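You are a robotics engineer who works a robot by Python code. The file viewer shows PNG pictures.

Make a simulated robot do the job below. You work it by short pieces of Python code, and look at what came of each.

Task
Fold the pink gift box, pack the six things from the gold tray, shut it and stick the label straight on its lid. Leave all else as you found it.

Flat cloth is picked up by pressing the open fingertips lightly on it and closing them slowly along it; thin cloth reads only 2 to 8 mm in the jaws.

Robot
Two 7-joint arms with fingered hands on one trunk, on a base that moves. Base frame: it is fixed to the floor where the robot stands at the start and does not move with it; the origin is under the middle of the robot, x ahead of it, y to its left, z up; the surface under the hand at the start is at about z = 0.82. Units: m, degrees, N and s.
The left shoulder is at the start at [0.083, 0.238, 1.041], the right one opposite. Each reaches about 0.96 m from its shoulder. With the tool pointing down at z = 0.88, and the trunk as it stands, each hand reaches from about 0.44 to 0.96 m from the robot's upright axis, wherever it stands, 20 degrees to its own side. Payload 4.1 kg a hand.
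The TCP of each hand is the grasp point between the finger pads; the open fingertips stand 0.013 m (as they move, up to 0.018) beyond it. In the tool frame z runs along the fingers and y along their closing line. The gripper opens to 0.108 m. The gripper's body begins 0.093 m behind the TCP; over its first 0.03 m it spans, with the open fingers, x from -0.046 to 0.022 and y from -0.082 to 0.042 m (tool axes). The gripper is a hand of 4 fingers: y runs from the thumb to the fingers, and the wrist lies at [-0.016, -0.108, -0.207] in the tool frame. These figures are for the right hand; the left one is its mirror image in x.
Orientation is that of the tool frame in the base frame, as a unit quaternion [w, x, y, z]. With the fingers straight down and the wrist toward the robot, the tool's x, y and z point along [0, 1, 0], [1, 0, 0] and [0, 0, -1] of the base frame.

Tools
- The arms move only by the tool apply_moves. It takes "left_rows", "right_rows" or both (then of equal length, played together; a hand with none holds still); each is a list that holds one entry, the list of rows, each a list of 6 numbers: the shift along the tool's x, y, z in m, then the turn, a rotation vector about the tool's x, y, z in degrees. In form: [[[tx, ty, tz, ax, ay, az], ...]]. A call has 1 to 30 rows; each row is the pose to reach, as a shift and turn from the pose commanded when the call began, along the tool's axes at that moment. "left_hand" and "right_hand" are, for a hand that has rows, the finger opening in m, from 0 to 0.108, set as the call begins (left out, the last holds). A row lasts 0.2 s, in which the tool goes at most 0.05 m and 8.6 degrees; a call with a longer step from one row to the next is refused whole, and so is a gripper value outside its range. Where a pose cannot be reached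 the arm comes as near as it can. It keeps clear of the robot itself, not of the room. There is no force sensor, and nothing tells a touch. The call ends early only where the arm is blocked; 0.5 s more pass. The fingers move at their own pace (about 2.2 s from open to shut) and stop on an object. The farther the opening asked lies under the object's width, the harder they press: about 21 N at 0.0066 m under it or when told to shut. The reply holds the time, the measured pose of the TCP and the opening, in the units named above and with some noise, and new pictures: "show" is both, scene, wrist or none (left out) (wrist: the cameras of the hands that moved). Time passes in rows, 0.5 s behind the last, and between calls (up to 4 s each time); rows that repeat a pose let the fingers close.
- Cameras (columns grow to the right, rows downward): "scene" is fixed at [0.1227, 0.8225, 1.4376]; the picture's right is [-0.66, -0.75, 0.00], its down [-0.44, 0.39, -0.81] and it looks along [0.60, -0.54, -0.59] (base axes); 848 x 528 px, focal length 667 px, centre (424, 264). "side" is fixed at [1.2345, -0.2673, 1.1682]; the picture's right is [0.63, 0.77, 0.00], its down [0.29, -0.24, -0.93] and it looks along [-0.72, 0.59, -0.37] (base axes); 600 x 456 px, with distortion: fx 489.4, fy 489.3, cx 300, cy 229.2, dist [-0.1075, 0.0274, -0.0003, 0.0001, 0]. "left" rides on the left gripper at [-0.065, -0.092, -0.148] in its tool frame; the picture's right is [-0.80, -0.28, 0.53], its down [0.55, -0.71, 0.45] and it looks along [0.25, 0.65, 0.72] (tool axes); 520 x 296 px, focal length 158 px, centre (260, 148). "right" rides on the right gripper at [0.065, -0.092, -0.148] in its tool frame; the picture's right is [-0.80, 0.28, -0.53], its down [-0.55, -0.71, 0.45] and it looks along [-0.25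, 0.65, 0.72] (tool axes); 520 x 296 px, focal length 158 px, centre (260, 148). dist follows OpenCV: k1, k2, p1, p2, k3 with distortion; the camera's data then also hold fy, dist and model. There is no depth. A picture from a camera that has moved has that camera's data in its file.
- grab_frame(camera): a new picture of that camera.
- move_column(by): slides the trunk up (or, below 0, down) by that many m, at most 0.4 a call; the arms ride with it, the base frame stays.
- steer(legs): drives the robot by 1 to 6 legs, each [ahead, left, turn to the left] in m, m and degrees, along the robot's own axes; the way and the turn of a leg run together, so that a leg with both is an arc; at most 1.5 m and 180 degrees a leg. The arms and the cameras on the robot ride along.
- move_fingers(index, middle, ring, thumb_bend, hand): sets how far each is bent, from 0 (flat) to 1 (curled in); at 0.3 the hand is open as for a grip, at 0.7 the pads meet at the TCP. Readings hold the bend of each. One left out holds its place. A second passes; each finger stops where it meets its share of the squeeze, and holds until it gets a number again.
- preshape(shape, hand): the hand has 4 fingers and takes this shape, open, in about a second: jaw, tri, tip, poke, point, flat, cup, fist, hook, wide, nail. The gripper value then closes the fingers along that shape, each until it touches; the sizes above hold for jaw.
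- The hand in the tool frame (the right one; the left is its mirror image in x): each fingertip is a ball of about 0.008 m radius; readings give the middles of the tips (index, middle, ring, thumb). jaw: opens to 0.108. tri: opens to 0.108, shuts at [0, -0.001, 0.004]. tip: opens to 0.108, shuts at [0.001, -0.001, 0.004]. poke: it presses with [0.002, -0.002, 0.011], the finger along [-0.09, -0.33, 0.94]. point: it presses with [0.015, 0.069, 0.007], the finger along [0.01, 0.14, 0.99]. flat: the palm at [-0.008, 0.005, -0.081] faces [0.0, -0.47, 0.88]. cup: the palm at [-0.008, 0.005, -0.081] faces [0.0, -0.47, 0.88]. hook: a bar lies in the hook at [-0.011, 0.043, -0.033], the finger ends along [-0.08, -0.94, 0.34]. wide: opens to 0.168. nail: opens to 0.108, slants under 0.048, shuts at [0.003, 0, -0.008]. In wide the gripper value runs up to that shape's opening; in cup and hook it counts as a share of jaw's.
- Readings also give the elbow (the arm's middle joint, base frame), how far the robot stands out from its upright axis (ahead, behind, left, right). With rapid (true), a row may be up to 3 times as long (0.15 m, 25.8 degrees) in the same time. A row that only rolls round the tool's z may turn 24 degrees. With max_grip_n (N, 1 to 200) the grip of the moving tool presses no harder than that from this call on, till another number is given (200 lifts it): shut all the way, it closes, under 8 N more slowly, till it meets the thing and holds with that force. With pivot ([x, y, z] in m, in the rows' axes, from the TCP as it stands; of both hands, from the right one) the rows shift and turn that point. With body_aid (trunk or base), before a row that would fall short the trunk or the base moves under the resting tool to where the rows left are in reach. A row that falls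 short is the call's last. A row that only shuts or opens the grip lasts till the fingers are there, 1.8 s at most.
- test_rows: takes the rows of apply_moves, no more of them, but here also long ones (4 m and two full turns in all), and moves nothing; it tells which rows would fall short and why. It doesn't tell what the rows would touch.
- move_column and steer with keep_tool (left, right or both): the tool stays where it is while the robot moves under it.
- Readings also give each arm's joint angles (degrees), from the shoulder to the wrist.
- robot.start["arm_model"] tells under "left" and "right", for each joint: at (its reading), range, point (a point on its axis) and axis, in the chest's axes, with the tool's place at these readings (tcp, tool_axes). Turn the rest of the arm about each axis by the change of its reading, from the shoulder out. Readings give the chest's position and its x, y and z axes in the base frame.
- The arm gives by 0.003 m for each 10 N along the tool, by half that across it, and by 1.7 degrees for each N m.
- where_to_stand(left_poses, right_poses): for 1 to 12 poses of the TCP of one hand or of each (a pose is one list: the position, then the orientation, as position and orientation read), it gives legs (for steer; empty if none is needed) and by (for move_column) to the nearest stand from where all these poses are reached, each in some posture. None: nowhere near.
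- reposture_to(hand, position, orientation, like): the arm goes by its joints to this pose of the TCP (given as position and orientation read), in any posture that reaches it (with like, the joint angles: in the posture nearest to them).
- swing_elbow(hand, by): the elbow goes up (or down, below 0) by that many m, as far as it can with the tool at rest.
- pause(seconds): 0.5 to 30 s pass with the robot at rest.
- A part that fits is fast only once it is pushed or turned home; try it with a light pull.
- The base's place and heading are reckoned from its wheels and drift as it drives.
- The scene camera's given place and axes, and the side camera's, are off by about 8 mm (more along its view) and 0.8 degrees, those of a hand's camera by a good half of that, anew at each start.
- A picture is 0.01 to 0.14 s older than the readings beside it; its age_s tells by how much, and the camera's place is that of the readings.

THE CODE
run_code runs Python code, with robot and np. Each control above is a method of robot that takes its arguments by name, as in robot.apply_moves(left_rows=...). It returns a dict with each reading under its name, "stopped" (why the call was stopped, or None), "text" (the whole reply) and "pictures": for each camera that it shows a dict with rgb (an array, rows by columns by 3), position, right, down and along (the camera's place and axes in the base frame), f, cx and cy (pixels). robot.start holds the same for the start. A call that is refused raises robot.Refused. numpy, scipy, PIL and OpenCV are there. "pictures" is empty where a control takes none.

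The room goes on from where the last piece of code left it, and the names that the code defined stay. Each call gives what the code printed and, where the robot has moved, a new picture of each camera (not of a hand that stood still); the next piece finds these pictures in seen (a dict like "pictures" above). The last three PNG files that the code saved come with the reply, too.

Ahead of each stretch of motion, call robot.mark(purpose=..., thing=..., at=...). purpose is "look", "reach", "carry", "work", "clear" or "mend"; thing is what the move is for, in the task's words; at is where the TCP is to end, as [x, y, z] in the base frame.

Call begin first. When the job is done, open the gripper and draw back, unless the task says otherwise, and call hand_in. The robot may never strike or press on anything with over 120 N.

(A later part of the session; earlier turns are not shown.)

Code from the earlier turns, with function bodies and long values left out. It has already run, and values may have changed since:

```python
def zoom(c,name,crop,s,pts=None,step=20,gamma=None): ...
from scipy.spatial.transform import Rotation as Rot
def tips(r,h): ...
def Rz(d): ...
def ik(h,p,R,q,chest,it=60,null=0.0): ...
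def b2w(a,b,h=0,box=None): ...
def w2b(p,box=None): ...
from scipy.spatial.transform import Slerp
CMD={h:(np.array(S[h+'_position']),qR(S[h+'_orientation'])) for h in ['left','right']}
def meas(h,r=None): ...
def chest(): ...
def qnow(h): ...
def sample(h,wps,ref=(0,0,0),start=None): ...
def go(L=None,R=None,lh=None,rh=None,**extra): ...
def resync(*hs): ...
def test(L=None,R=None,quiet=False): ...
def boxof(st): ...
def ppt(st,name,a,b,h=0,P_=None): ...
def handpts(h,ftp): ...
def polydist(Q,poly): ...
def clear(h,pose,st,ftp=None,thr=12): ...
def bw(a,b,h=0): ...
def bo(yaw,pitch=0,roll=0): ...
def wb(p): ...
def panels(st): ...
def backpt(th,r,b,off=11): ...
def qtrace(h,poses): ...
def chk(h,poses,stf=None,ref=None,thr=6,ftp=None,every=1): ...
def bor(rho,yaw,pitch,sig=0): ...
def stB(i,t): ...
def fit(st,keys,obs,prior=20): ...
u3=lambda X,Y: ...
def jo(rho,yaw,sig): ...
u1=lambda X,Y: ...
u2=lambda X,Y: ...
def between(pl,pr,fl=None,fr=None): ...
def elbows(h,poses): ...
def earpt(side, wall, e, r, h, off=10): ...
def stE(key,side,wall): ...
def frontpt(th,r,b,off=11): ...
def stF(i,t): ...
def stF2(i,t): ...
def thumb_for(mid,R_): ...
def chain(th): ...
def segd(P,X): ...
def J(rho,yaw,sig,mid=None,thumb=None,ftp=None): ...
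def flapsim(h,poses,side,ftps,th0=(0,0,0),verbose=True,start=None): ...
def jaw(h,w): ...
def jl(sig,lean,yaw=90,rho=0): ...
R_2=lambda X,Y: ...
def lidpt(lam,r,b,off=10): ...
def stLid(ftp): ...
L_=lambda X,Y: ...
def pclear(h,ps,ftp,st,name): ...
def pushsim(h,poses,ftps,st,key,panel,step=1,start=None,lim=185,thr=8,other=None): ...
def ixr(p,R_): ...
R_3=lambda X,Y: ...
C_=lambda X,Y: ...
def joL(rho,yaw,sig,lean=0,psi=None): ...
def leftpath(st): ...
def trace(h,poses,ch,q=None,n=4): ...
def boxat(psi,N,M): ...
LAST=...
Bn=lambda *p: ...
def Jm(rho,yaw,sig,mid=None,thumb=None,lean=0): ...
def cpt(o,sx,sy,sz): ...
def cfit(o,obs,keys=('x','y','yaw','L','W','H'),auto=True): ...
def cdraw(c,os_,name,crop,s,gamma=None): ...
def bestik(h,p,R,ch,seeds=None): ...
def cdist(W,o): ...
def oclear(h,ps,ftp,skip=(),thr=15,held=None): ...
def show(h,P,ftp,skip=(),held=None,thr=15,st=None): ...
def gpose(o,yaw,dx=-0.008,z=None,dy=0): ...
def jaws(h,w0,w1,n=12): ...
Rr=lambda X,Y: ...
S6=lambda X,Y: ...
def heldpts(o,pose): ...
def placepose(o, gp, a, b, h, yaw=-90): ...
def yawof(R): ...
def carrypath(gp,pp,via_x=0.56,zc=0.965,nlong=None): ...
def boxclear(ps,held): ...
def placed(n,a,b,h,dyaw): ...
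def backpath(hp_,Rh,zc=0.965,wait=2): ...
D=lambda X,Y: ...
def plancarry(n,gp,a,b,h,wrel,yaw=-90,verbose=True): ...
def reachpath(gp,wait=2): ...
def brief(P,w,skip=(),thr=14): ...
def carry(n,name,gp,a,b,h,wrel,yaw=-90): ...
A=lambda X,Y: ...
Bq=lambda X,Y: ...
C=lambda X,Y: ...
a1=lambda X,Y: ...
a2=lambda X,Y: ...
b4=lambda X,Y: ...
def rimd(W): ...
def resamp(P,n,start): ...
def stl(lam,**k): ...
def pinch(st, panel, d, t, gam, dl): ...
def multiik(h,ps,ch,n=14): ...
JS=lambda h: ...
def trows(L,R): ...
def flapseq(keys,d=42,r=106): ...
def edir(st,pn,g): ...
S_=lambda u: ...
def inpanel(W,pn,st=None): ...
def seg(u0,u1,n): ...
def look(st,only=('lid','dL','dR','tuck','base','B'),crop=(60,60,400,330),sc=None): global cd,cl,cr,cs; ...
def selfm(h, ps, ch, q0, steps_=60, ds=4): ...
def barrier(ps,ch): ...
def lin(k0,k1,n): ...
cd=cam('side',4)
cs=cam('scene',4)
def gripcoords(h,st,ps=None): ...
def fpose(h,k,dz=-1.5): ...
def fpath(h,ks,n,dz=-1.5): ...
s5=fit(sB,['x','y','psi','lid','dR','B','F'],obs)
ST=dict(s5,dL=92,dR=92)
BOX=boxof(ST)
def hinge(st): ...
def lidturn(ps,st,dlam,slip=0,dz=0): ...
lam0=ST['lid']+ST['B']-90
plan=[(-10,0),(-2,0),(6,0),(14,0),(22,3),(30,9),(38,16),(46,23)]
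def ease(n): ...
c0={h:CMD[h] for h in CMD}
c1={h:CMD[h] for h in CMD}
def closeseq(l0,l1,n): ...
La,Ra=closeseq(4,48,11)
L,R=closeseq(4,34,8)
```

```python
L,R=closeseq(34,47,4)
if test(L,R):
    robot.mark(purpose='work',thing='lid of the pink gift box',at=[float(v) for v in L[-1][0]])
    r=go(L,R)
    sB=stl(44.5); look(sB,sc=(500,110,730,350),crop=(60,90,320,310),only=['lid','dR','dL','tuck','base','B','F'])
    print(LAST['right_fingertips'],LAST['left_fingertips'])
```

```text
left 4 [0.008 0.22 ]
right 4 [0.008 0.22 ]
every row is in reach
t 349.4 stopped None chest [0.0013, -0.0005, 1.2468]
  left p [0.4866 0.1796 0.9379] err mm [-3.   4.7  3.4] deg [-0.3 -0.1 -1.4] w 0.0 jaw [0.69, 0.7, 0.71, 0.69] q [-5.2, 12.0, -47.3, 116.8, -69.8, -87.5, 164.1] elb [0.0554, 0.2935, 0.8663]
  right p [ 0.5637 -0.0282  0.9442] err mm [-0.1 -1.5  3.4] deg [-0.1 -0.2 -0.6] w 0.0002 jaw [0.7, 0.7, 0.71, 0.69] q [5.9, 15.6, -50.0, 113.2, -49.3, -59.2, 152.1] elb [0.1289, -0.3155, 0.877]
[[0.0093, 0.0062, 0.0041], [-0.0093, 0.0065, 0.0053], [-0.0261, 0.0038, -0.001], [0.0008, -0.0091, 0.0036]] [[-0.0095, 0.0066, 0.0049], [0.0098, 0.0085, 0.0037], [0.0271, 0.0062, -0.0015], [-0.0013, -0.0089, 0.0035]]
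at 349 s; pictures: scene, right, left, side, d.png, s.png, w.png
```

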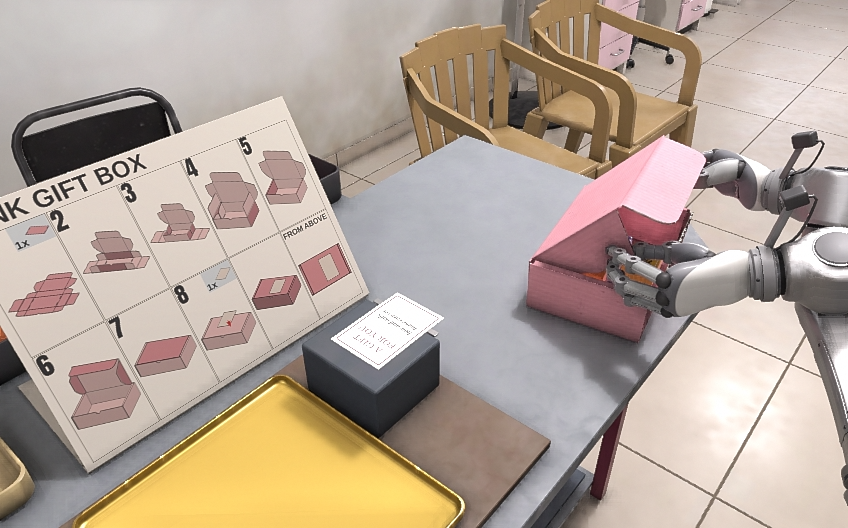

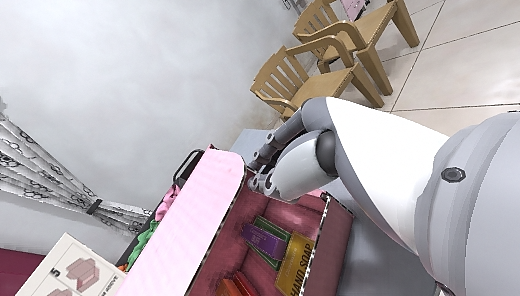

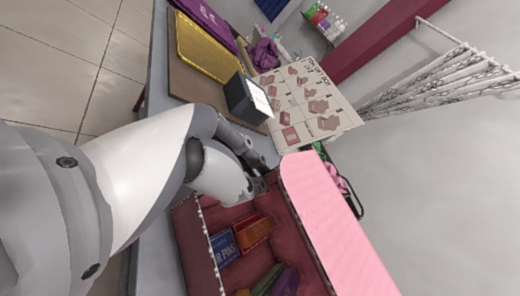

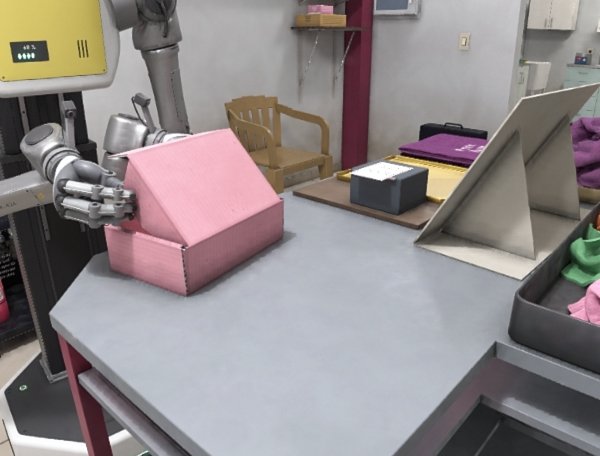

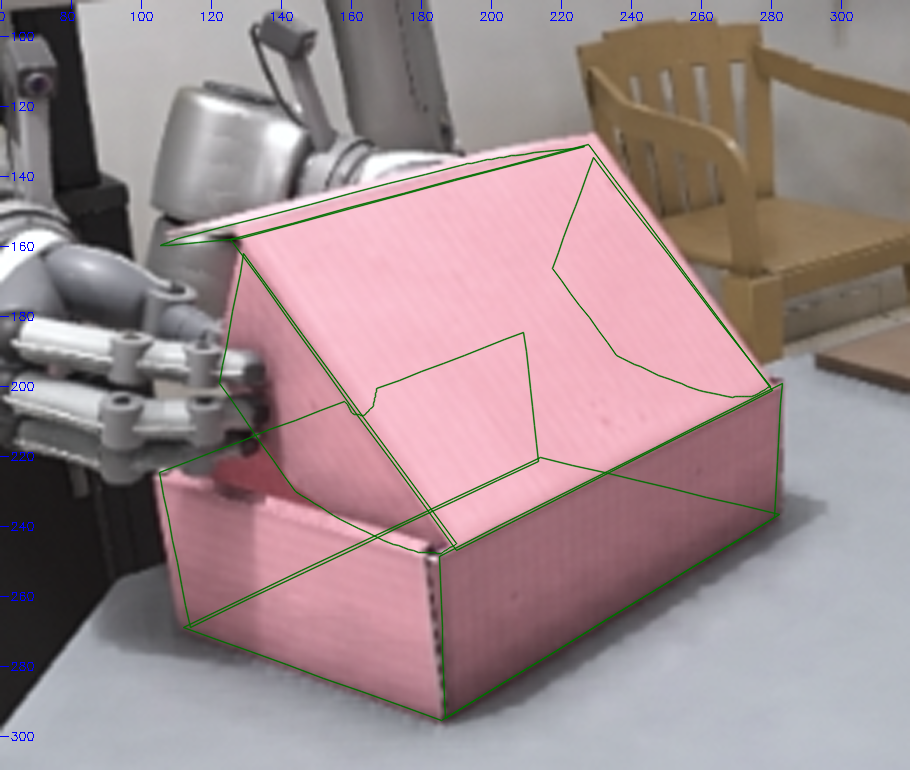

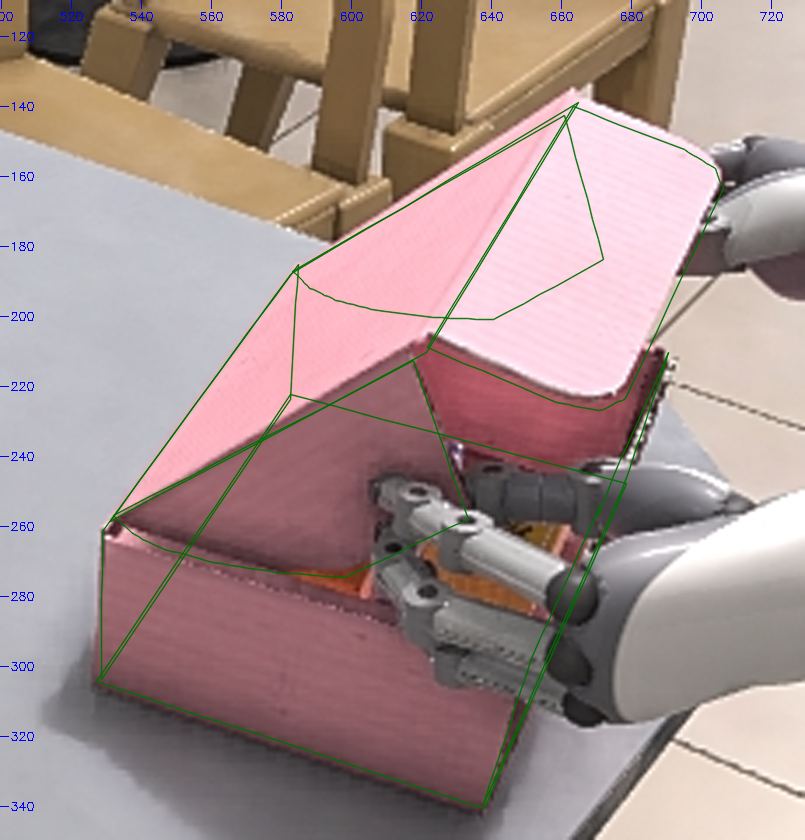

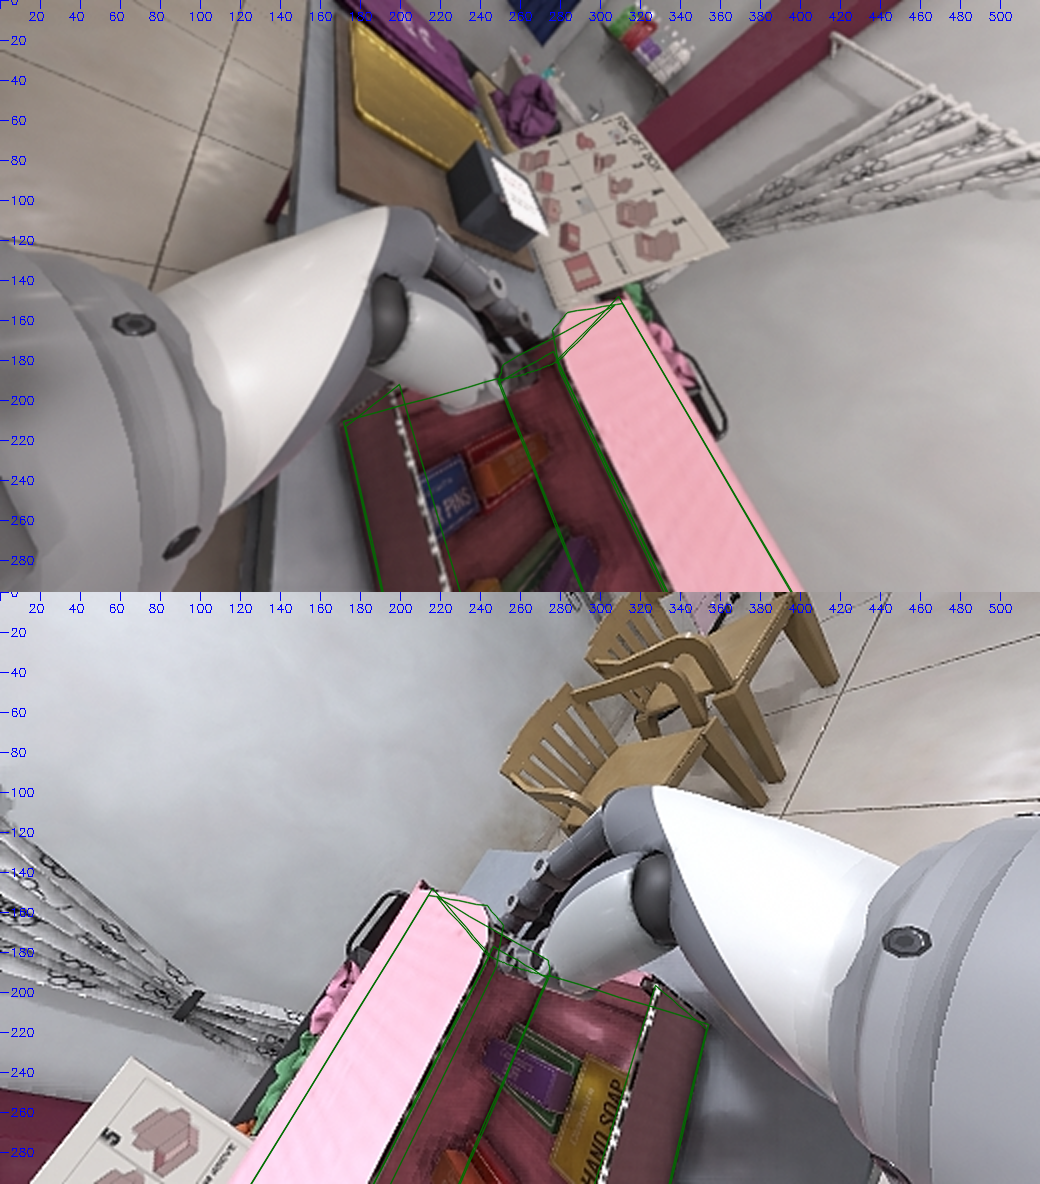

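```python
ST=stl(44,dL=91,dR=91,tuck=56)
for h in ('left','right'): print(h,np.round(Rz(ST['psi']).T@CMD[h][1],2),np.round(w2b(meas(h)[0][None],BOX)))
print([k for k in LAST.keys()])
print(LAST['text'][-900:])
```

```text
left [[-0.24  0.32  0.92]
 [-0.07  0.94 -0.34]
 [-0.97 -0.14 -0.2 ]] [[-30. 111. 114.]]
right [[ 0.24  0.35  0.91]
 [-0.04 -0.93  0.37]
 [ 0.97 -0.12 -0.21]] [[ -27. -111.  121.]]
['stopped', 'text', 'clock', 'left_position', 'left_orientation', 'left_grip_width', 'left_shape', 'left_bend', 'left_fingertips', 'left_joint angles', 'left_elbow', 'right_position', 'right_orientation', 'right_grip_width', 'right_shape', 'right_bend', 'right_fingertips', 'right_joint angles', 'right_elbow', "left joints allow a turn about the tool's z of", "right joints allow a turn about the tool's z of", 'trunk travel left (down, up)', 'robot x, y, heading', 'stands out', 'chest position', 'chest axes', 'pictures']
 -0.0089, 0.0035]]
left_joint angles: [-5.2, 12.0, -47.3, 116.8, -69.8, -87.5, 164.1]
left_elbow: [0.0554, 0.2935, 0.8663]
right_position: [0.5637, -0.0282, 0.9442]
right_orientation: [-0.256, 0.744, 0.227, 0.574]
right_grip_width: 0.0002
right_shape: jaw
right_bend: [0.7, 0.7, 0.71, 0.69]
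right_fingertips: [[0.0093, 0.0062, 0.0041], [-0.0093, 0.0065, 0.0053], [-0.0261, 0.0038, -0.001], [0.0008, -0.0091, 0.0036]]
right_joint angles: [5.9, 15.6, -50.0, 113.2, -49.3, -59.2, 152.1]
right_elbow: [0.1289, -0.3155, 0.877]
left joints allow a turn about the tool's z of: [270.0, -50.0]
right joints allow a turn about the tool's z of: [70.0, -360.0]
trunk travel left (down, up): [-0.754, 0.186]
robot x, y, heading: [-0.0004, 0.0025, -0.1]
stands out: [0.584, 0.289, 0.371, 0.391]
chest position: [0.0013, -0.0005, 1.2468]
chest axes: [[1.0, 0.0, -0.0008], [0.0, 1.0, 0.0003], [0.0008, -0.0003, 1.0]]
at 349 s; pictures: none, as the robot has not moved
```

```python
def azel(az,el,rho,psi=None):
    psi=ST['psi'] if psi is None else psi
    a,e,r_=np.radians([az+psi,el,rho]); z=np.array([np.cos(a)*np.cos(e),np.sin(a)*np.cos(e),-np.sin(e)])
    lf=np.array([-np.sin(a),np.cos(a),0]); up=np.cross(z,lf); y=np.cos(r_)*up+np.sin(r_)*lf
    return np.stack([np.cross(y,z),y,z],1)
JC=lambda h:jaw(h,0.0)
def touch(h,R,st,pn,u,b,gap=0,ftp=None,force=None):
    # most prominent fingertip touches the outer face of panel pn at (u,b)
    ftp=JC(h) if ftp is None else ftp; Rp=Rz(st['psi'])@panels(st)[pn][0][:3,:3]; n=-Rp[:,2]; T=ftp@R.T
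    i=np.argmin(T@n) if force is None else force
    return (ppt(st,pn,u,b,-2.5)+n*(0.008+gap/1000)-T[i],R),i
print(np.round(Rz(ST['psi']).T@azel(-20,12,98),2))
sE=stl(68,tuck=100); sS=stl(50,tuck=56); sM=stl(56,tuck=100)
for h,sg in (('left',1),('right',-1)):
  for az in (20,40,55):
    for el,rho in ((12,90),(25,60),(30,30),(35,0),(45,0),(45,45)):
        R_=azel(-sg*az,el,sg*rho); ps,i=touch(h,R_,sE,'tuck',306+38,sg*15)
        q,e,mg=ik(h,*ps,qnow(h),chest(),it=100,null=0.05)
        c=clear(h,ps,sE,JC(h),3)
        print(h,az,el,rho,'tip',i,np.round(q).astype(int),round(e*1000),round(mg),'|',c)
```

```text
[[-0.24  0.31  0.92]
 [-0.06  0.94 -0.33]
 [-0.97 -0.14 -0.21]]
left 20 12 90 tip 1 [ -8  -5 -50 101 -88 -84 162] 0 10 | ring/F -4, index/tuck 0, middle/tuck 0
left 20 25 60 tip 1 [ -6   1 -52 104 -89 -81 132] 0 24 | ring/F 0, index/tuck 0, middle/tuck 0
left 20 30 30 tip 1 [ -3  12 -56 108 -87 -73 111] 0 35 | index/tuck 3, middle/tuck 0, ring/tuck 1
left 20 35 0 tip 2 [  2  23 -62 113 -78 -65  87] 0 31 | thumb/F 1, middle/tuck 2, ring/tuck 0
left 20 45 0 tip 2 [  3  20 -62 119 -64 -69  74] 0 25 | middle/tuck 2, ring/tuck 0
left 20 45 45 tip 0 [ -8   2 -52 114 -75 -80  99] 0 25 | ring/F -2, index/tuck 0, middle/tuck 2
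left 40 12 90 tip 1 [-14   5 -48 112 -80 -62 157] 0 15 | ring/F -4, index/tuck 1, middle/tuck 0, ring/tuck 3
left 40 25 60 tip 2 [ -6  12 -54 114 -78 -66 128] 0 30 | middle/tuck 0, ring/tuck 0
left 40 30 30 tip 2 [  0  26 -60 115 -79 -60 115] 0 29 | ring/tuck 0
left 40 35 0 tip 2 [  7  39 -65 118 -75 -49  99] 0 26 | ring/tuck 0
left 40 45 0 tip 2 [ 10  39 -67 125 -56 -54  83] 0 19 | ring/tuck 0
left 40 45 45 tip 2 [ -2  12 -55 122 -59 -72  93] 0 22 | middle/tuck 0, ring/tuck 0
left 55 12 90 tip 1 [-20   6 -40 118 -70 -40 146] 0 26 | ring/F -3, index/tuck 2, middle/tuck -1, ring/tuck 1
left 55 25 60 tip 2 [ -7  22 -52 119 -70 -51 128] 0 25 | ring/tuck 0
left 55 30 30 tip 2 [  3  37 -60 117 -77 -46 124] 0 27 | ring/tuck 0
left 55 35 0 tip 2 [ 13  50 -65 117 -83 -35 118] 0 27 | ring/tuck 0
left 55 45 0 tip 2 [ 15  50 -68 124 -57 -37  94] 0 20 | ring/tuck 0
left 55 45 45 tip 2 [  3  26 -58 128 -47 -64  95] 0 16 | ring/lid 1, ring/tuck 0
right 20 12 90 tip 1 [-10   0 -52 107 -75 -50 150] 0 22 | ring/F -4, index/tuck 0, middle/tuck 0
right 20 25 60 tip 1 [ -1  11 -59 109 -73 -53 128] 0 34 | ring/F 0, index/tuck 0, middle/tuck 0
right 20 30 30 tip 1 [  8  23 -63 109 -75 -45 116] 0 35 | index/tuck 3, middle/tuck 0, ring/tuck 1
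right 20 35 0 tip 2 [ 17  32 -68 111 -72 -34  99] 0 33 | thumb/F 1, middle/tuck 2, ring/tuck 0
right 20 45 0 tip 2 [ 24  34 -76 118 -48 -45  83] 0 26 | middle/tuck 2, ring/tuck 0
right 20 45 45 tip 0 [  8  17 -64 119 -49 -65  95] 0 25 | ring/F -2, index/tuck 0, middle/tuck 2
right 40 12 90 tip 1 [-12   4 -46 115 -45 -30 122] 0 27 | ring/F -4, index/tuck 1, middle/tuck 0, ring/tuck 3
right 40 25 60 tip 2 [  0  17 -54 114 -55 -33 116] 0 30 | middle/tuck 0, ring/tuck 0
right 40 30 30 tip 2 [  8  28 -55 109 -77 -17 125] 0 35 | ring/tuck 0
right 40 35 0 tip 2 [ 39  45 -82 107 -95 -28 145] 0 27 | ring/tuck 0
right 40 45 0 tip 2 [ 30  43 -73 114 -55 -16  98] 0 30 | ring/tuck 0
right 40 45 45 tip 2 [ 19  28 -69 123 -34 -54  95] 0 21 | middle/tuck 0, ring/tuck 0
right 55 12 90 tip 1 [ -3  18 -48 118 -22 -27 115] 0 26 | ring/F -3, index/tuck 2, middle/tuck -1, ring/tuck 1
right 55 25 60 tip 2 [  6  27 -54 115 -40 -20 112] 0 29 | ring/tuck 0
right 55 30 30 tip 2 [ 40  46 -84 106 -93 -32 169] 0 3 | ring/tuck 0
right 55 35 0 tip 2 [  71   43 -116  100 -102  -49  171] 3 1 | ring/tuck 0
right 55 45 0 tip 2 [  71   47 -110  105  -99  -33  169] 0 3 | ring/tuck 0
right 55 45 45 tip 2 [ 27  39 -73 123 -27 -37  99] 0 21 | ring/lid 1, ring/tuck 0
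at 349 s; pictures: none, as the robot has not moved
```

```python
for az,el,rho in [(45,55,-10),(50,60,-20),(60,60,-10),(60,55,-30),(70,60,0),(45,65,-30),(60,45,-30)]:
    R_=azel(az,el,rho); out=[]
    for lam in (44,90):
        s_=stl(lam,tuck=56 if lam<60 else 90); ps,i=touch('right',R_,s_,'lid',152+112,-25)
        q,e,mg=ik('right',*ps,qnow('right'),chest(),it=100,null=0.05); out.append('tip%d %s %d m%d %s'%(i,np.round(q).astype(int),e*1000,mg,clear('right',ps,s_,JC('right'),12)))
    print(az,el,rho,round(np.degrees(Rot.from_matrix(R_@CMD['right'][1].T).magnitude())),' || '.join(out))
```

```text
45 55 -10 108 tip3 [ 60  46 -84 111 -15 -21  93] 0 m33 index/lid 11, thumb/lid -5, thumb/tuck -5 || tip3 [ 48  44 -83 108 -30 -20  96] 0 m35 index/lid 9, middle/lid 7, ring/lid 9, thumb/lid 0
50 60 -20 106 tip3 [ 63  46 -86 114   0 -27  88] 0 m29 index/lid 12, thumb/lid -1, thumb/tuck -1 || tip3 [ 52  44 -86 112 -15 -26  91] 0 m31 index/lid 8, middle/lid 4, ring/lid 5, thumb/lid 0
60 60 -10 121 tip3 [ 69  46 -90 100 -27   2 107] 0 m43 index/lid 8, thumb/lid 0, thumb/tuck 4 || tip3 [ 56  45 -85  99 -43   3 112] 0 m45 index/lid 7, middle/lid 5, ring/lid 8, thumb/lid 0
60 55 -30 101 tip3 [ 61  46 -84 110  -6 -18  96] 0 m33 thumb/lid -1, thumb/tuck -1 || tip3 [ 49  45 -83 108 -21 -16 100] 0 m36 index/lid 9, middle/lid 3, ring/lid 2, thumb/lid 0
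70 60 0 136 tip3 [ 52  35 -56  84 -62  43 116] 0 m56 index/lid 3, thumb/lid 0, thumb/tuck 12 || tip3 [ 38  31 -48  85 -73  47 113] 0 m53 index/lid 7, middle/lid 7, ring/lid 11, thumb/lid 0
45 65 -30 97 tip3 [ 58  40 -77 120  11 -51  82] 0 m24 thumb/lid 0, thumb/tuck 2 || tip3 [ 48  39 -80 118  -2 -48  84] 0 m25 index/lid 6, middle/lid 2, ring/lid 2, thumb/lid 0
60 45 -30 96 tip3 [ 48  43 -72 105 -25  -9 106] 0 m39 thumb/lid -10, thumb/tuck -10 || tip3 [ 34  40 -67 101 -43  -3 112] 0 m43 index/lid 11, middle/lid 5, ring/lid 2, thumb/lid 0
at 349 s; pictures: none, as the robot has not moved
```

```python
RP=azel(60,66,-25); pP,i=touch('right',RP,ST,'lid',152+106,-25,gap=0.5)
p0,R0=CMD['right']; Bm=Rz(ST['psi']); sl=Slerp([0,1],Rot.from_matrix([R0,RP])); S=lambda t:sl(t).as_matrix()
W=lambda a,b,h:b2w(a,b,h,box=BOX)
print(np.round(w2b(pP[0][None],BOX)),i,np.degrees(Rot.from_matrix(RP@R0.T).magnitude()))
hold=[(p0+Bm@np.array([0,-0.001*k,0.001*k]),R0) for k in (0.5,1,1.5,2)]
Ra=hold+sample('right',[(W(-58,-129,129),S(0.0),3),(W(-70,-156,146),S(0.10),3),(W(-58,-158,195),S(0.30),3)],start=hold[-1])
Rb=sample('right',[(W(-25,-118,222),S(0.52),3),(W(8,-55,205),S(0.82),4),(pP[0]+np.array([0.004,0,0.016]),RP,3),(pP[0],RP,3)],start=Ra[-1])
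Rall=hold+sample('right',[(W(-58,-129,129),S(0.0),3),(W(-70,-156,146),S(0.10),3),(W(-58,-158,195),S(0.30),3),(W(-25,-118,222),S(0.52),3),(W(8,-55,205),S(0.82),4),(pP[0]+np.array([0.004,0,0.016]),RP,3),(pP[0],RP,3)],start=hold[-1])
for k,ps in enumerate(Rall): print(k,np.round(w2b(ps[0][None],BOX)[0]),clear('right',ps,ST,jaw('right',0.022 if k<13 else 0.005),14),'|',between(CMD['left'],ps))
pl,Rl_=CMD['left']
Lh=[(pl+Bm@np.array([0,0.005*t,0]),Rl_) for t in (0.2,0.5,0.8,1)]
print(test(Lh,Rall))
```

```text
[[ 25. -23. 160.]] 3 111.74363844348214
0 [ -26. -110.  118.] index/dR 6, middle/dR 6, ring/dR 8, thumb/dR 7, ring/eFR 12, ring/oR 7, ring/sR 7, ring/iR 10 | 56
1 [ -26. -110.  118.] index/dR 7, middle/dR 6, ring/dR 8, thumb/dR 7, ring/eFR 12, ring/oR 8, ring/sR 8, ring/iR 11 | 57
2 [ -26. -111.  119.] index/dR 7, middle/dR 7, ring/dR 8, thumb/dR 6, ring/eFR 13, ring/oR 9, ring/sR 9, ring/iR 11 | 57
3 [ -26. -111.  119.] index/dR 8, middle/dR 7, ring/dR 9, thumb/dR 6, ring/eFR 14, ring/oR 9, ring/sR 9, ring/iR 12 | 58
4 [ -40. -116.  122.] index/dR 13, middle/dR 12, thumb/dR 3, ring/oR 13, ring/sR 13 | 63
5 [ -51. -122.  125.] thumb/dR 3 | 70
6 [ -58. -129.  129.] thumb/dR 10 | 79
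7 [ -63. -140.  133.]  | 99
8 [ -68. -151.  139.]  | 121
9 [ -70. -156.  146.]  | 136
10 [ -68. -156.  160.]  | 156
11 [ -63. -157.  179.]  | 178
12 [ -58. -158.  195.]  | 197
13 [ -49. -151.  207.]  | 200
14 [ -36. -135.  218.]  | 194
15 [ -25. -118.  222.]  | 186
16 [ -16. -102.  220.]  | 177
17 [ -8. -85. 217.]  | 167
18 [  0. -69. 211.]  | 157
19 [  8. -55. 205.]  | 150
20 [ 17. -41. 196.]  | 141
21 [ 25. -29. 185.]  | 130
22 [ 29. -24. 176.] thumb/lid 12 | 122
23 [ 28. -24. 170.] thumb/lid 8 | 119
24 [ 27. -23. 164.] thumb/lid 3, thumb/tuck 10 | 116
25 [ 25. -23. 160.] index/lid 13, thumb/lid -1, thumb/tuck 5 | 112
left 26 [0.002 0.   ]
right 26 [0.023 8.381]
every row is in reach
True
at 349 s; pictures: scene, side
```

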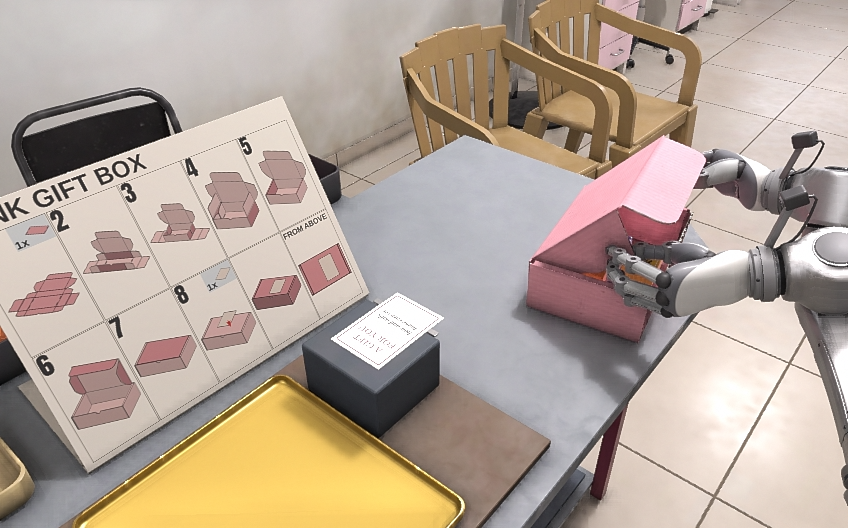

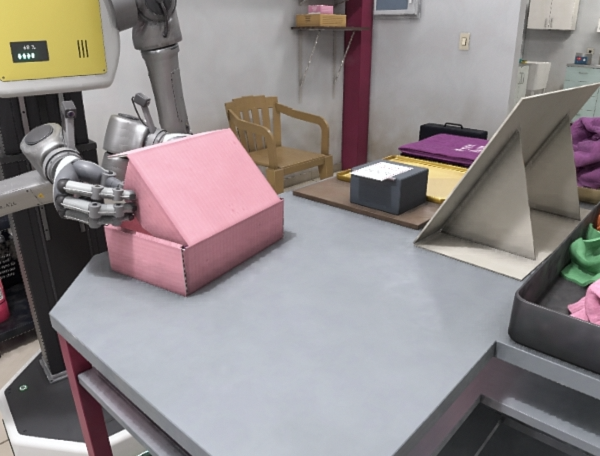

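```python
Rall=hold+sample('right',[(W(-58,-122,128),S(0.0),3),(W(-72,-156,146),S(0.10),3),(W(-58,-162,195),S(0.30),3),(W(-25,-118,222),S(0.52),3),(W(8,-55,205),S(0.82),4),(pP[0]+np.array([0.004,0,0.016]),RP,3),(pP[0],RP,3)],start=hold[-1])
for k,ps in enumerate(Rall[:16]): print(k,np.round(w2b(ps[0][None],BOX)[0]),clear('right',ps,ST,jaw('right',0.03),12))
if test(Lh,Rall,quiet=True):
    robot.mark(purpose='reach',thing='lid of the pink gift box',at=[float(v) for v in pP[0]])
    r=go(Lh,Rall[:15],rh=0.03)
    look(ST,sc=(500,110,730,350),crop=(60,90,320,310),only=['lid','dR','dL','tuck','base','B','F'])
```

```text
0 [ -26. -110.  118.] index/dR 10, middle/dR 10, ring/dR 11, thumb/dR 11, ring/oR 8, ring/sR 8, ring/iR 12
1 [ -26. -110.  118.] index/dR 11, middle/dR 10, ring/dR 11, thumb/dR 10, ring/oR 9, ring/sR 9
2 [ -26. -111.  119.] index/dR 11, middle/dR 11, ring/dR 12, thumb/dR 10, ring/oR 9, ring/sR 9
3 [ -26. -111.  119.] index/dR 12, middle/dR 11, thumb/dR 9, ring/oR 10, ring/sR 10
4 [ -39. -112.  121.] middle/dR 12, thumb/dR 10
5 [ -51. -116.  124.] thumb/dR 11
6 [ -58. -122.  128.] 
7 [ -63. -134.  132.] 
8 [ -69. -149.  138.] 
9 [ -72. -156.  146.] 
10 [ -70. -157.  160.] 
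11 [ -64. -160.  179.] 
12 [ -58. -162.  195.] 
13 [ -49. -155.  207.] 
14 [ -37. -137.  218.] 
15 [ -25. -118.  222.] 
t 354.6 stopped None chest [0.0031, -0.0009, 1.2456]
  left p [0.4875 0.1825 0.936 ] err mm [-0.4  2.9  1.5] deg [-0.2  0.  -1.8] w 0.0 jaw [0.7, 0.7, 0.71, 0.69] q [-5.3, 13.2, -47.4, 117.3, -69.2, -87.3, 164.6] elb [0.0526, 0.3018, 0.8669]
  right p [ 0.5641 -0.0552  1.0405] err mm [ 1.1  0.7 -0.5] deg [ 0.3 -0.1 -0.1] w 0.0297 jaw [0.58, 0.59, 0.59, 0.59] q [28.3, 51.1, -57.0, 129.5, -19.0, -43.6, 125.0] elb [0.2539, -0.5066, 1.0336]
at 355 s; pictures: scene, right, left, side, d.png, s.png, w.png
```

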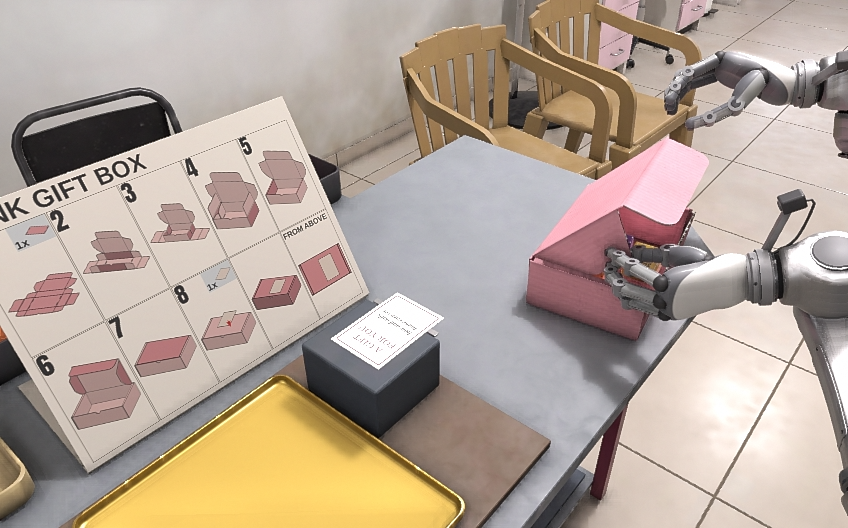

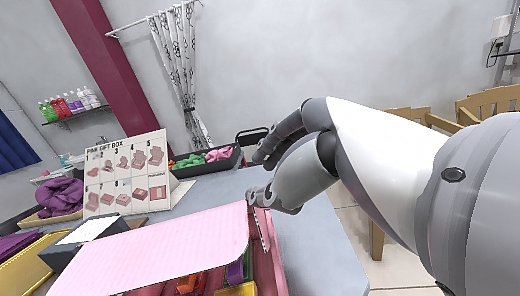

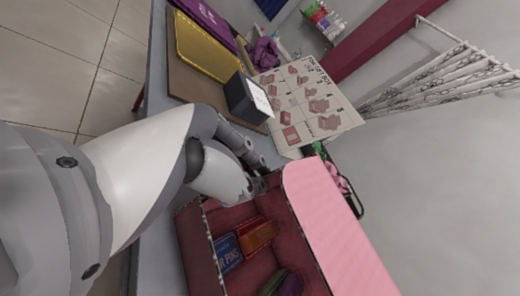

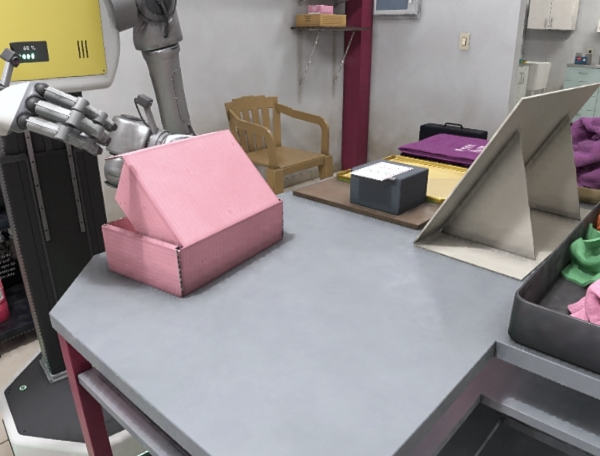

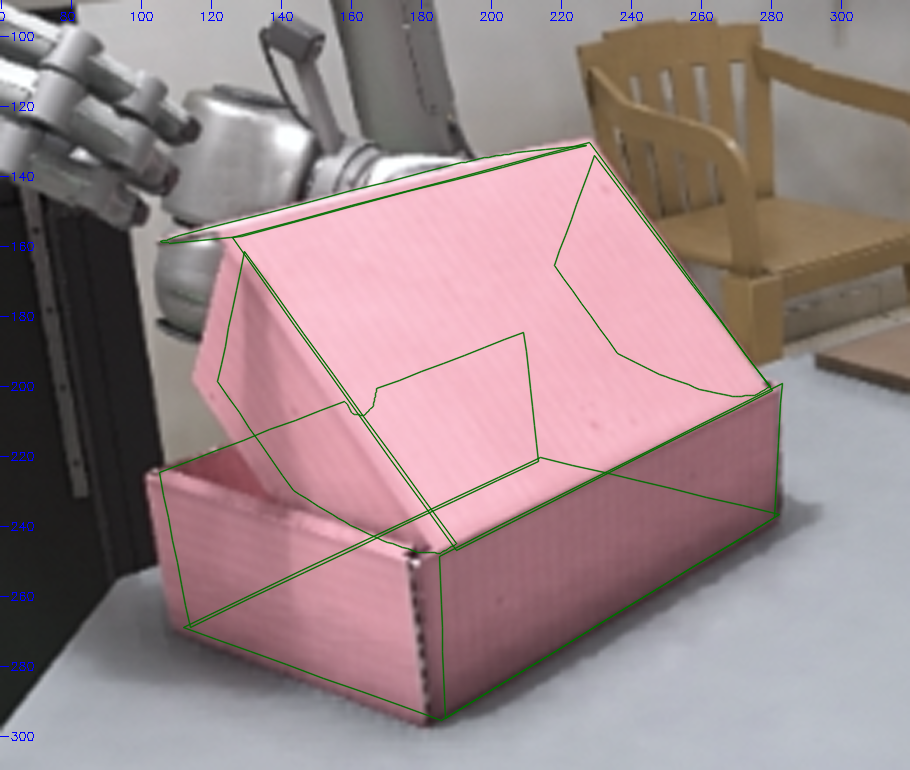

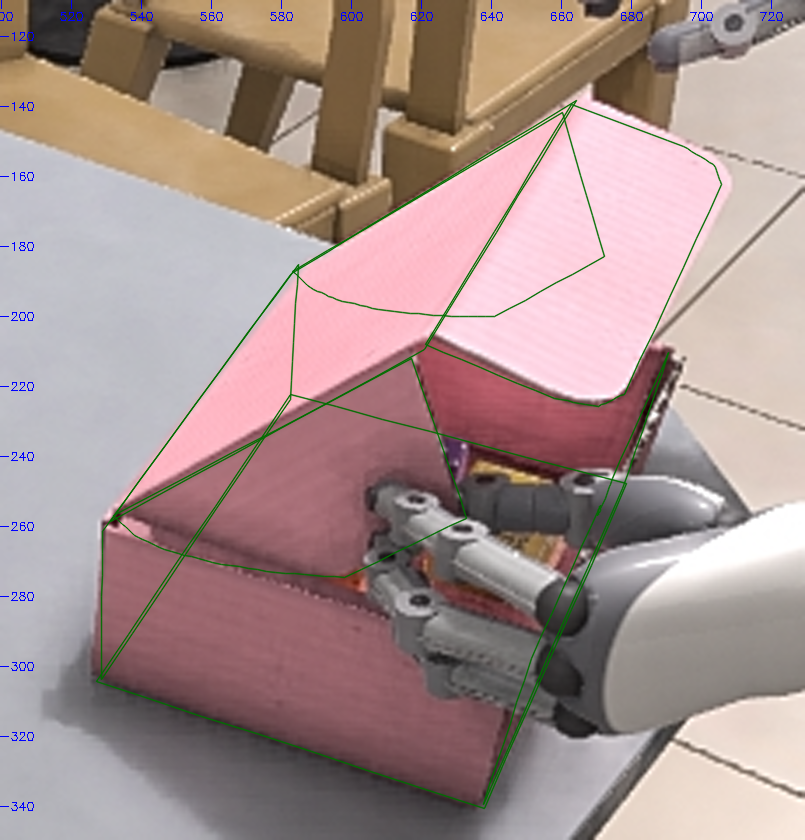

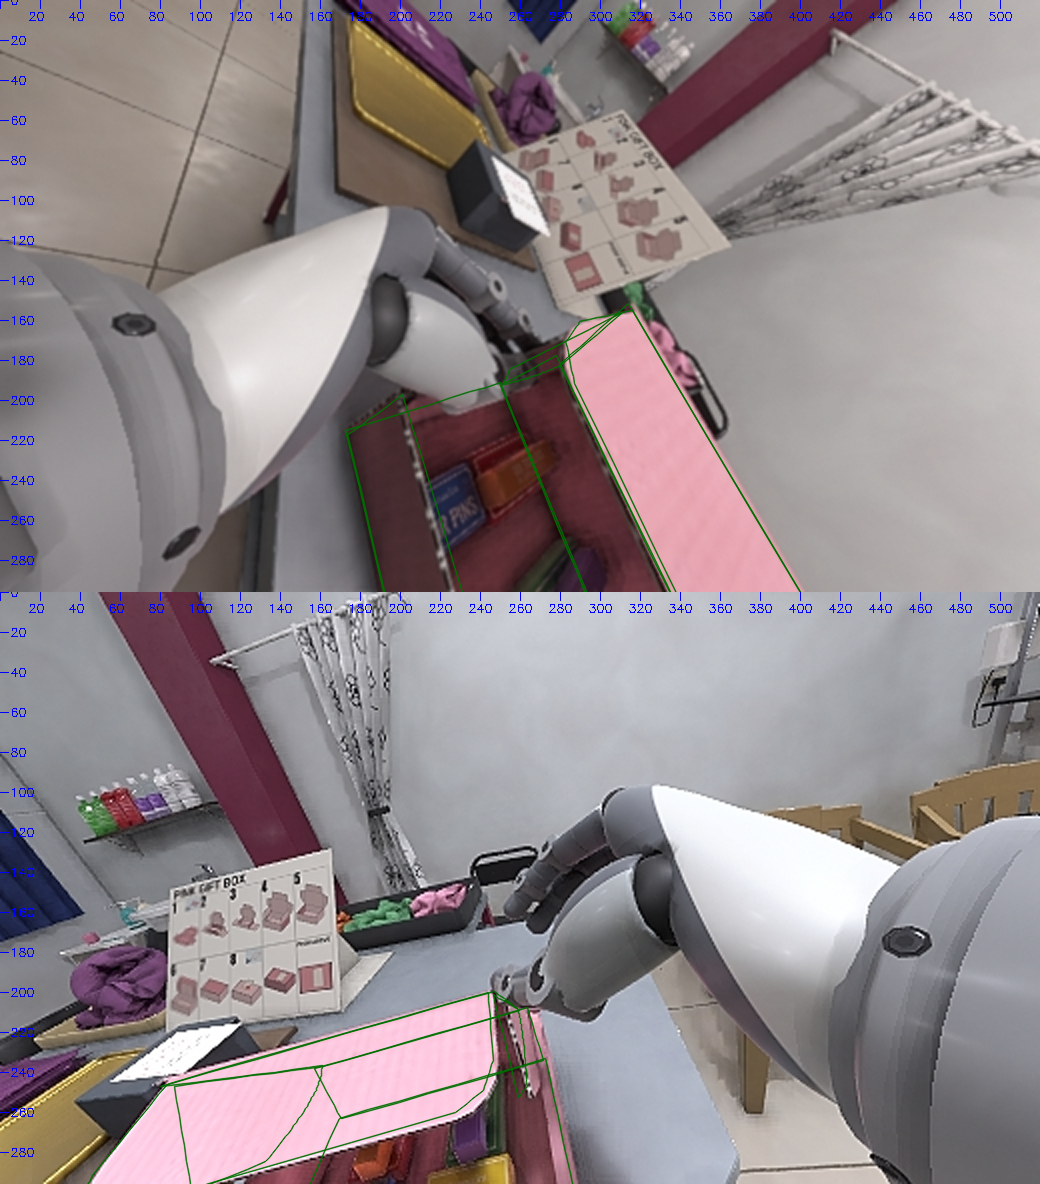

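```python
zoom(cd,'d.png',(90,120,300,310),5,step=10)
zoom(cs,'s.png',(510,120,720,350),4.5,step=10)
```

```text
at 355 s; pictures: d.png, s.png
```

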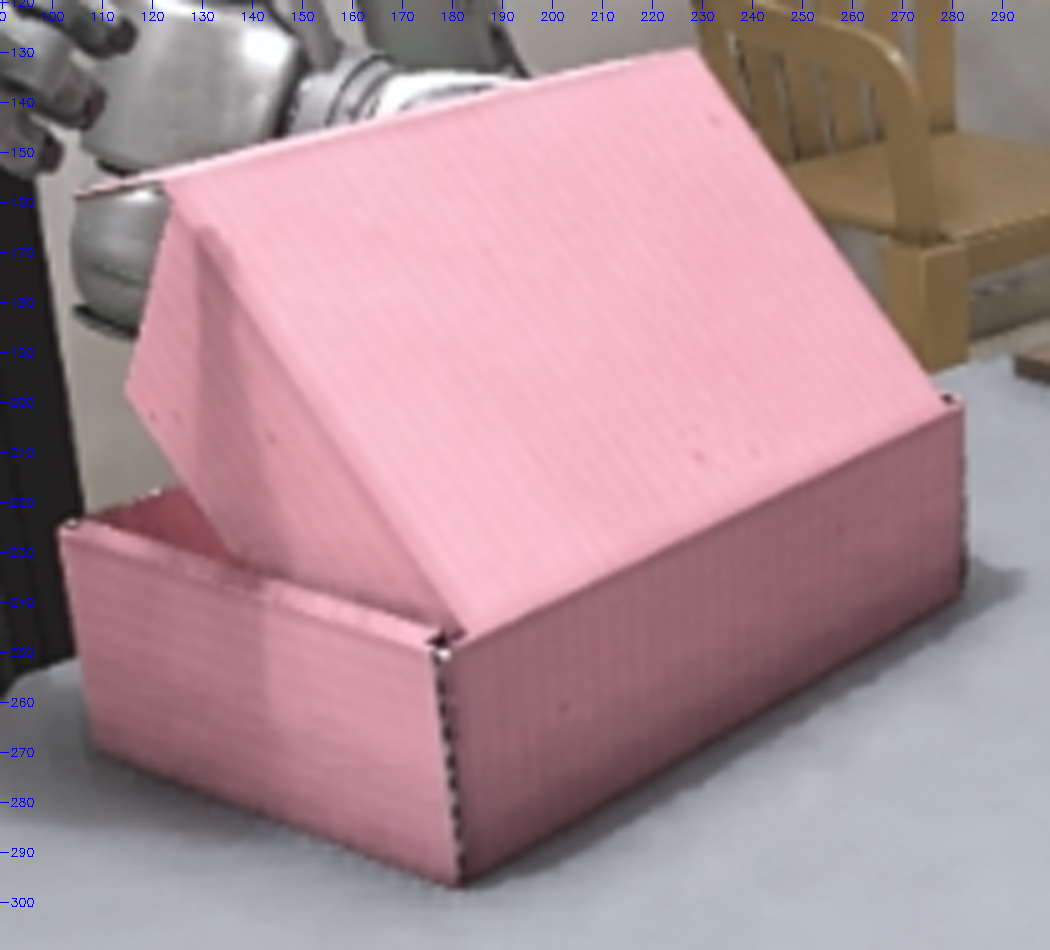

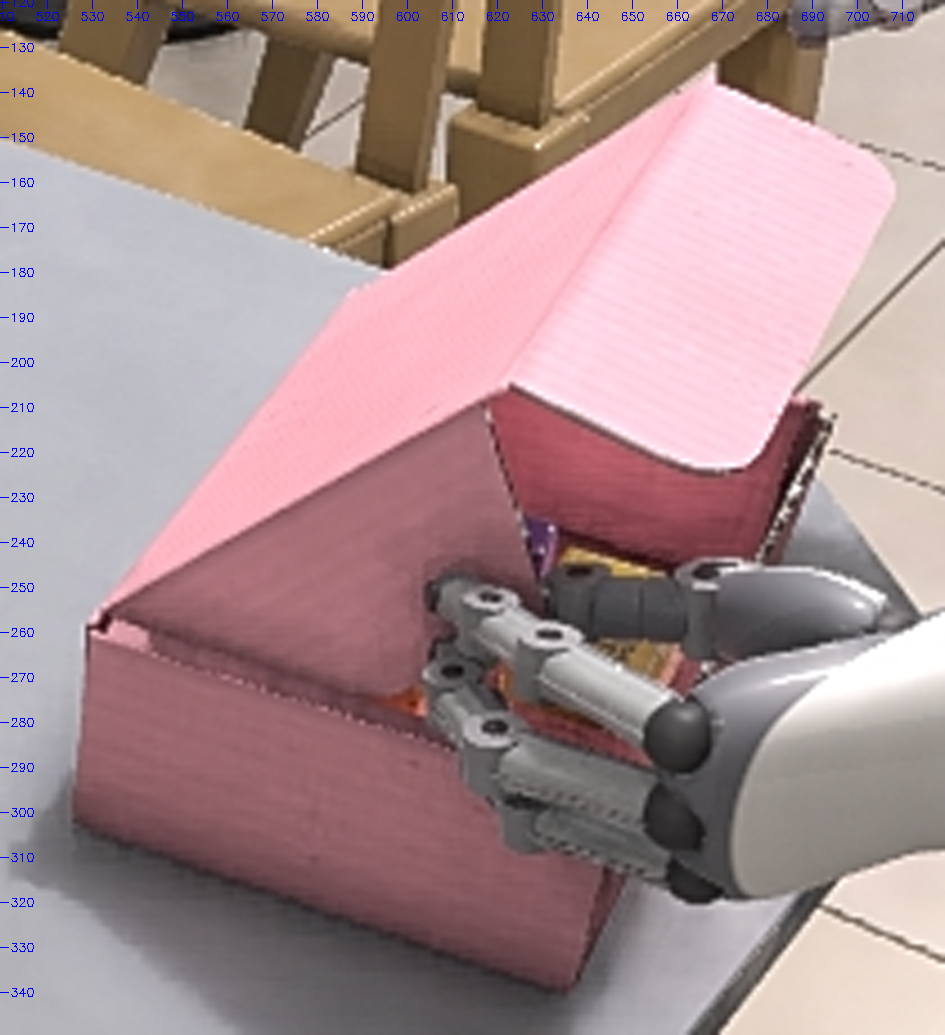

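```python
obs=[(cd,'base',80.5,-123,(181.5,297.3),-3),(cd,'base',80.5,123,(282,238),-3),(cd,'base',-80.5,-123,(108.3,270),-3),
(cd,'lid',307,-112,(122.5,155.7),-2),(cd,'lid',307,112,(228,129),-2),(cd,'B',152,120,(282,200.3),-1),(cd,'B',152,-120,(179,250),-1),(cd,'dR',276.7,-175.6,(114.7,197.7),-1),
(cs,'base',80.5,123,(526,302),-3),(cs,'base',-80.5,123,(635.7,340),-3),(cs,'lid',307,112,(622.7,204.7),-2),(cs,'lid',307,-112,(668,138),-2),(cs,'B',152,120,(529,258.7),-1),(cs,'F',-152.6,-120,(694,212),-1)]
ST=fit(ST,['x','y','psi','lid','dR','B','F'],obs); BOX=boxof(ST); lamS=ST['lid']+ST['B']-90; print(lamS)
RP=azel(61,66,-25); pP,i=touch('right',RP,ST,'lid',152+106,-25,gap=0.5)
sl=Slerp([0,1],Rot.from_matrix([CMD['right'][1],RP]))
Rb=sample('right',[(W(-14,-98,220),S(0.28),3),(W(10,-52,204),S(0.72),4),(pP[0]+np.array([0.004,0,0.016]),RP,3),(pP[0],RP,3)])
for k,ps in enumerate(Rb): print(k,np.round(w2b(ps[0][None],BOX)[0]),clear('right',ps,ST,jaw('right',0.03 if k<2 else 0.015 if k<4 else 0),12))
if test(None,Rb):
    r=go(None,Rb,rh=0.0,max_grip_n=20)
    look(ST,sc=(500,110,730,350),crop=(60,90,320,310),only=['lid','dR','dL','tuck','base','B','F'])
    print(LAST['right_fingertips'],inpanel(tips(LAST,'right'),'lid'))
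```

```text
{'x': 0.5526, 'y': 0.0815, 'psi': 17.7957, 'lid': 46.5249, 'dR': 87.4293, 'B': 87.1679, 'F': 86.5053} res [ 0.2  1.2  0.3  1.7  0.8 -0.1 -0.9 -0.3 -0.5  0.1 -0.3 -0.1 -0.  -0.9  0.3  1.  -0.3  0.6  1.   1.2 -2.   1.4  0.6 -1.7  0.5  0.2  0.4 -1.2]
43.692802464286984
0 [ -26. -122.  219.] 
1 [ -20. -110.  220.] 
2 [-14. -98. 220.] 
3 [ -8. -86. 219.] 
4 [ -2. -74. 215.] 
5 [  4. -63. 210.] 
6 [ 10. -52. 204.] 
7 [ 17. -40. 196.] 
8 [ 24. -29. 185.] 
9 [ 27. -24. 177.] 
10 [ 26. -24. 170.] thumb/lid 10
11 [ 25. -23. 165.] thumb/lid 5, thumb/tuck 12
12 [ 23. -23. 161.] index/lid 10, thumb/lid 0, thumb/tuck 7
right 13 [0.017 6.753]
every row is in reach
t 358.5 stopped None chest [0.0039, 0.0005, 1.2491]
  right p [0.5822 0.0665 0.9843] err mm [ 0.9 -0.6  0.4] deg [ 0.1  0.2 -0.1] w 0.0 jaw [0.7, 0.72, 0.71, 0.73] q [74.2, 46.9, -95.3, 112.7, 7.5, -21.1, 88.4] elb [0.4265, -0.4177, 1.2178]
[[0.0092, 0.005, 0.0055], [-0.0102, 0.0008, 0.002], [-0.0272, 0.0043, 0.0012], [0.0019, -0.0033, 0.002]] [[256.4 -11.6 -18.3]
 [249.7 -30.1 -22.7]
 [240.2 -41.8 -31.3]
 [257.4 -22.8 -15.5]]
at 358 s; pictures: scene, right, side, d.png, s.png, w.png
```

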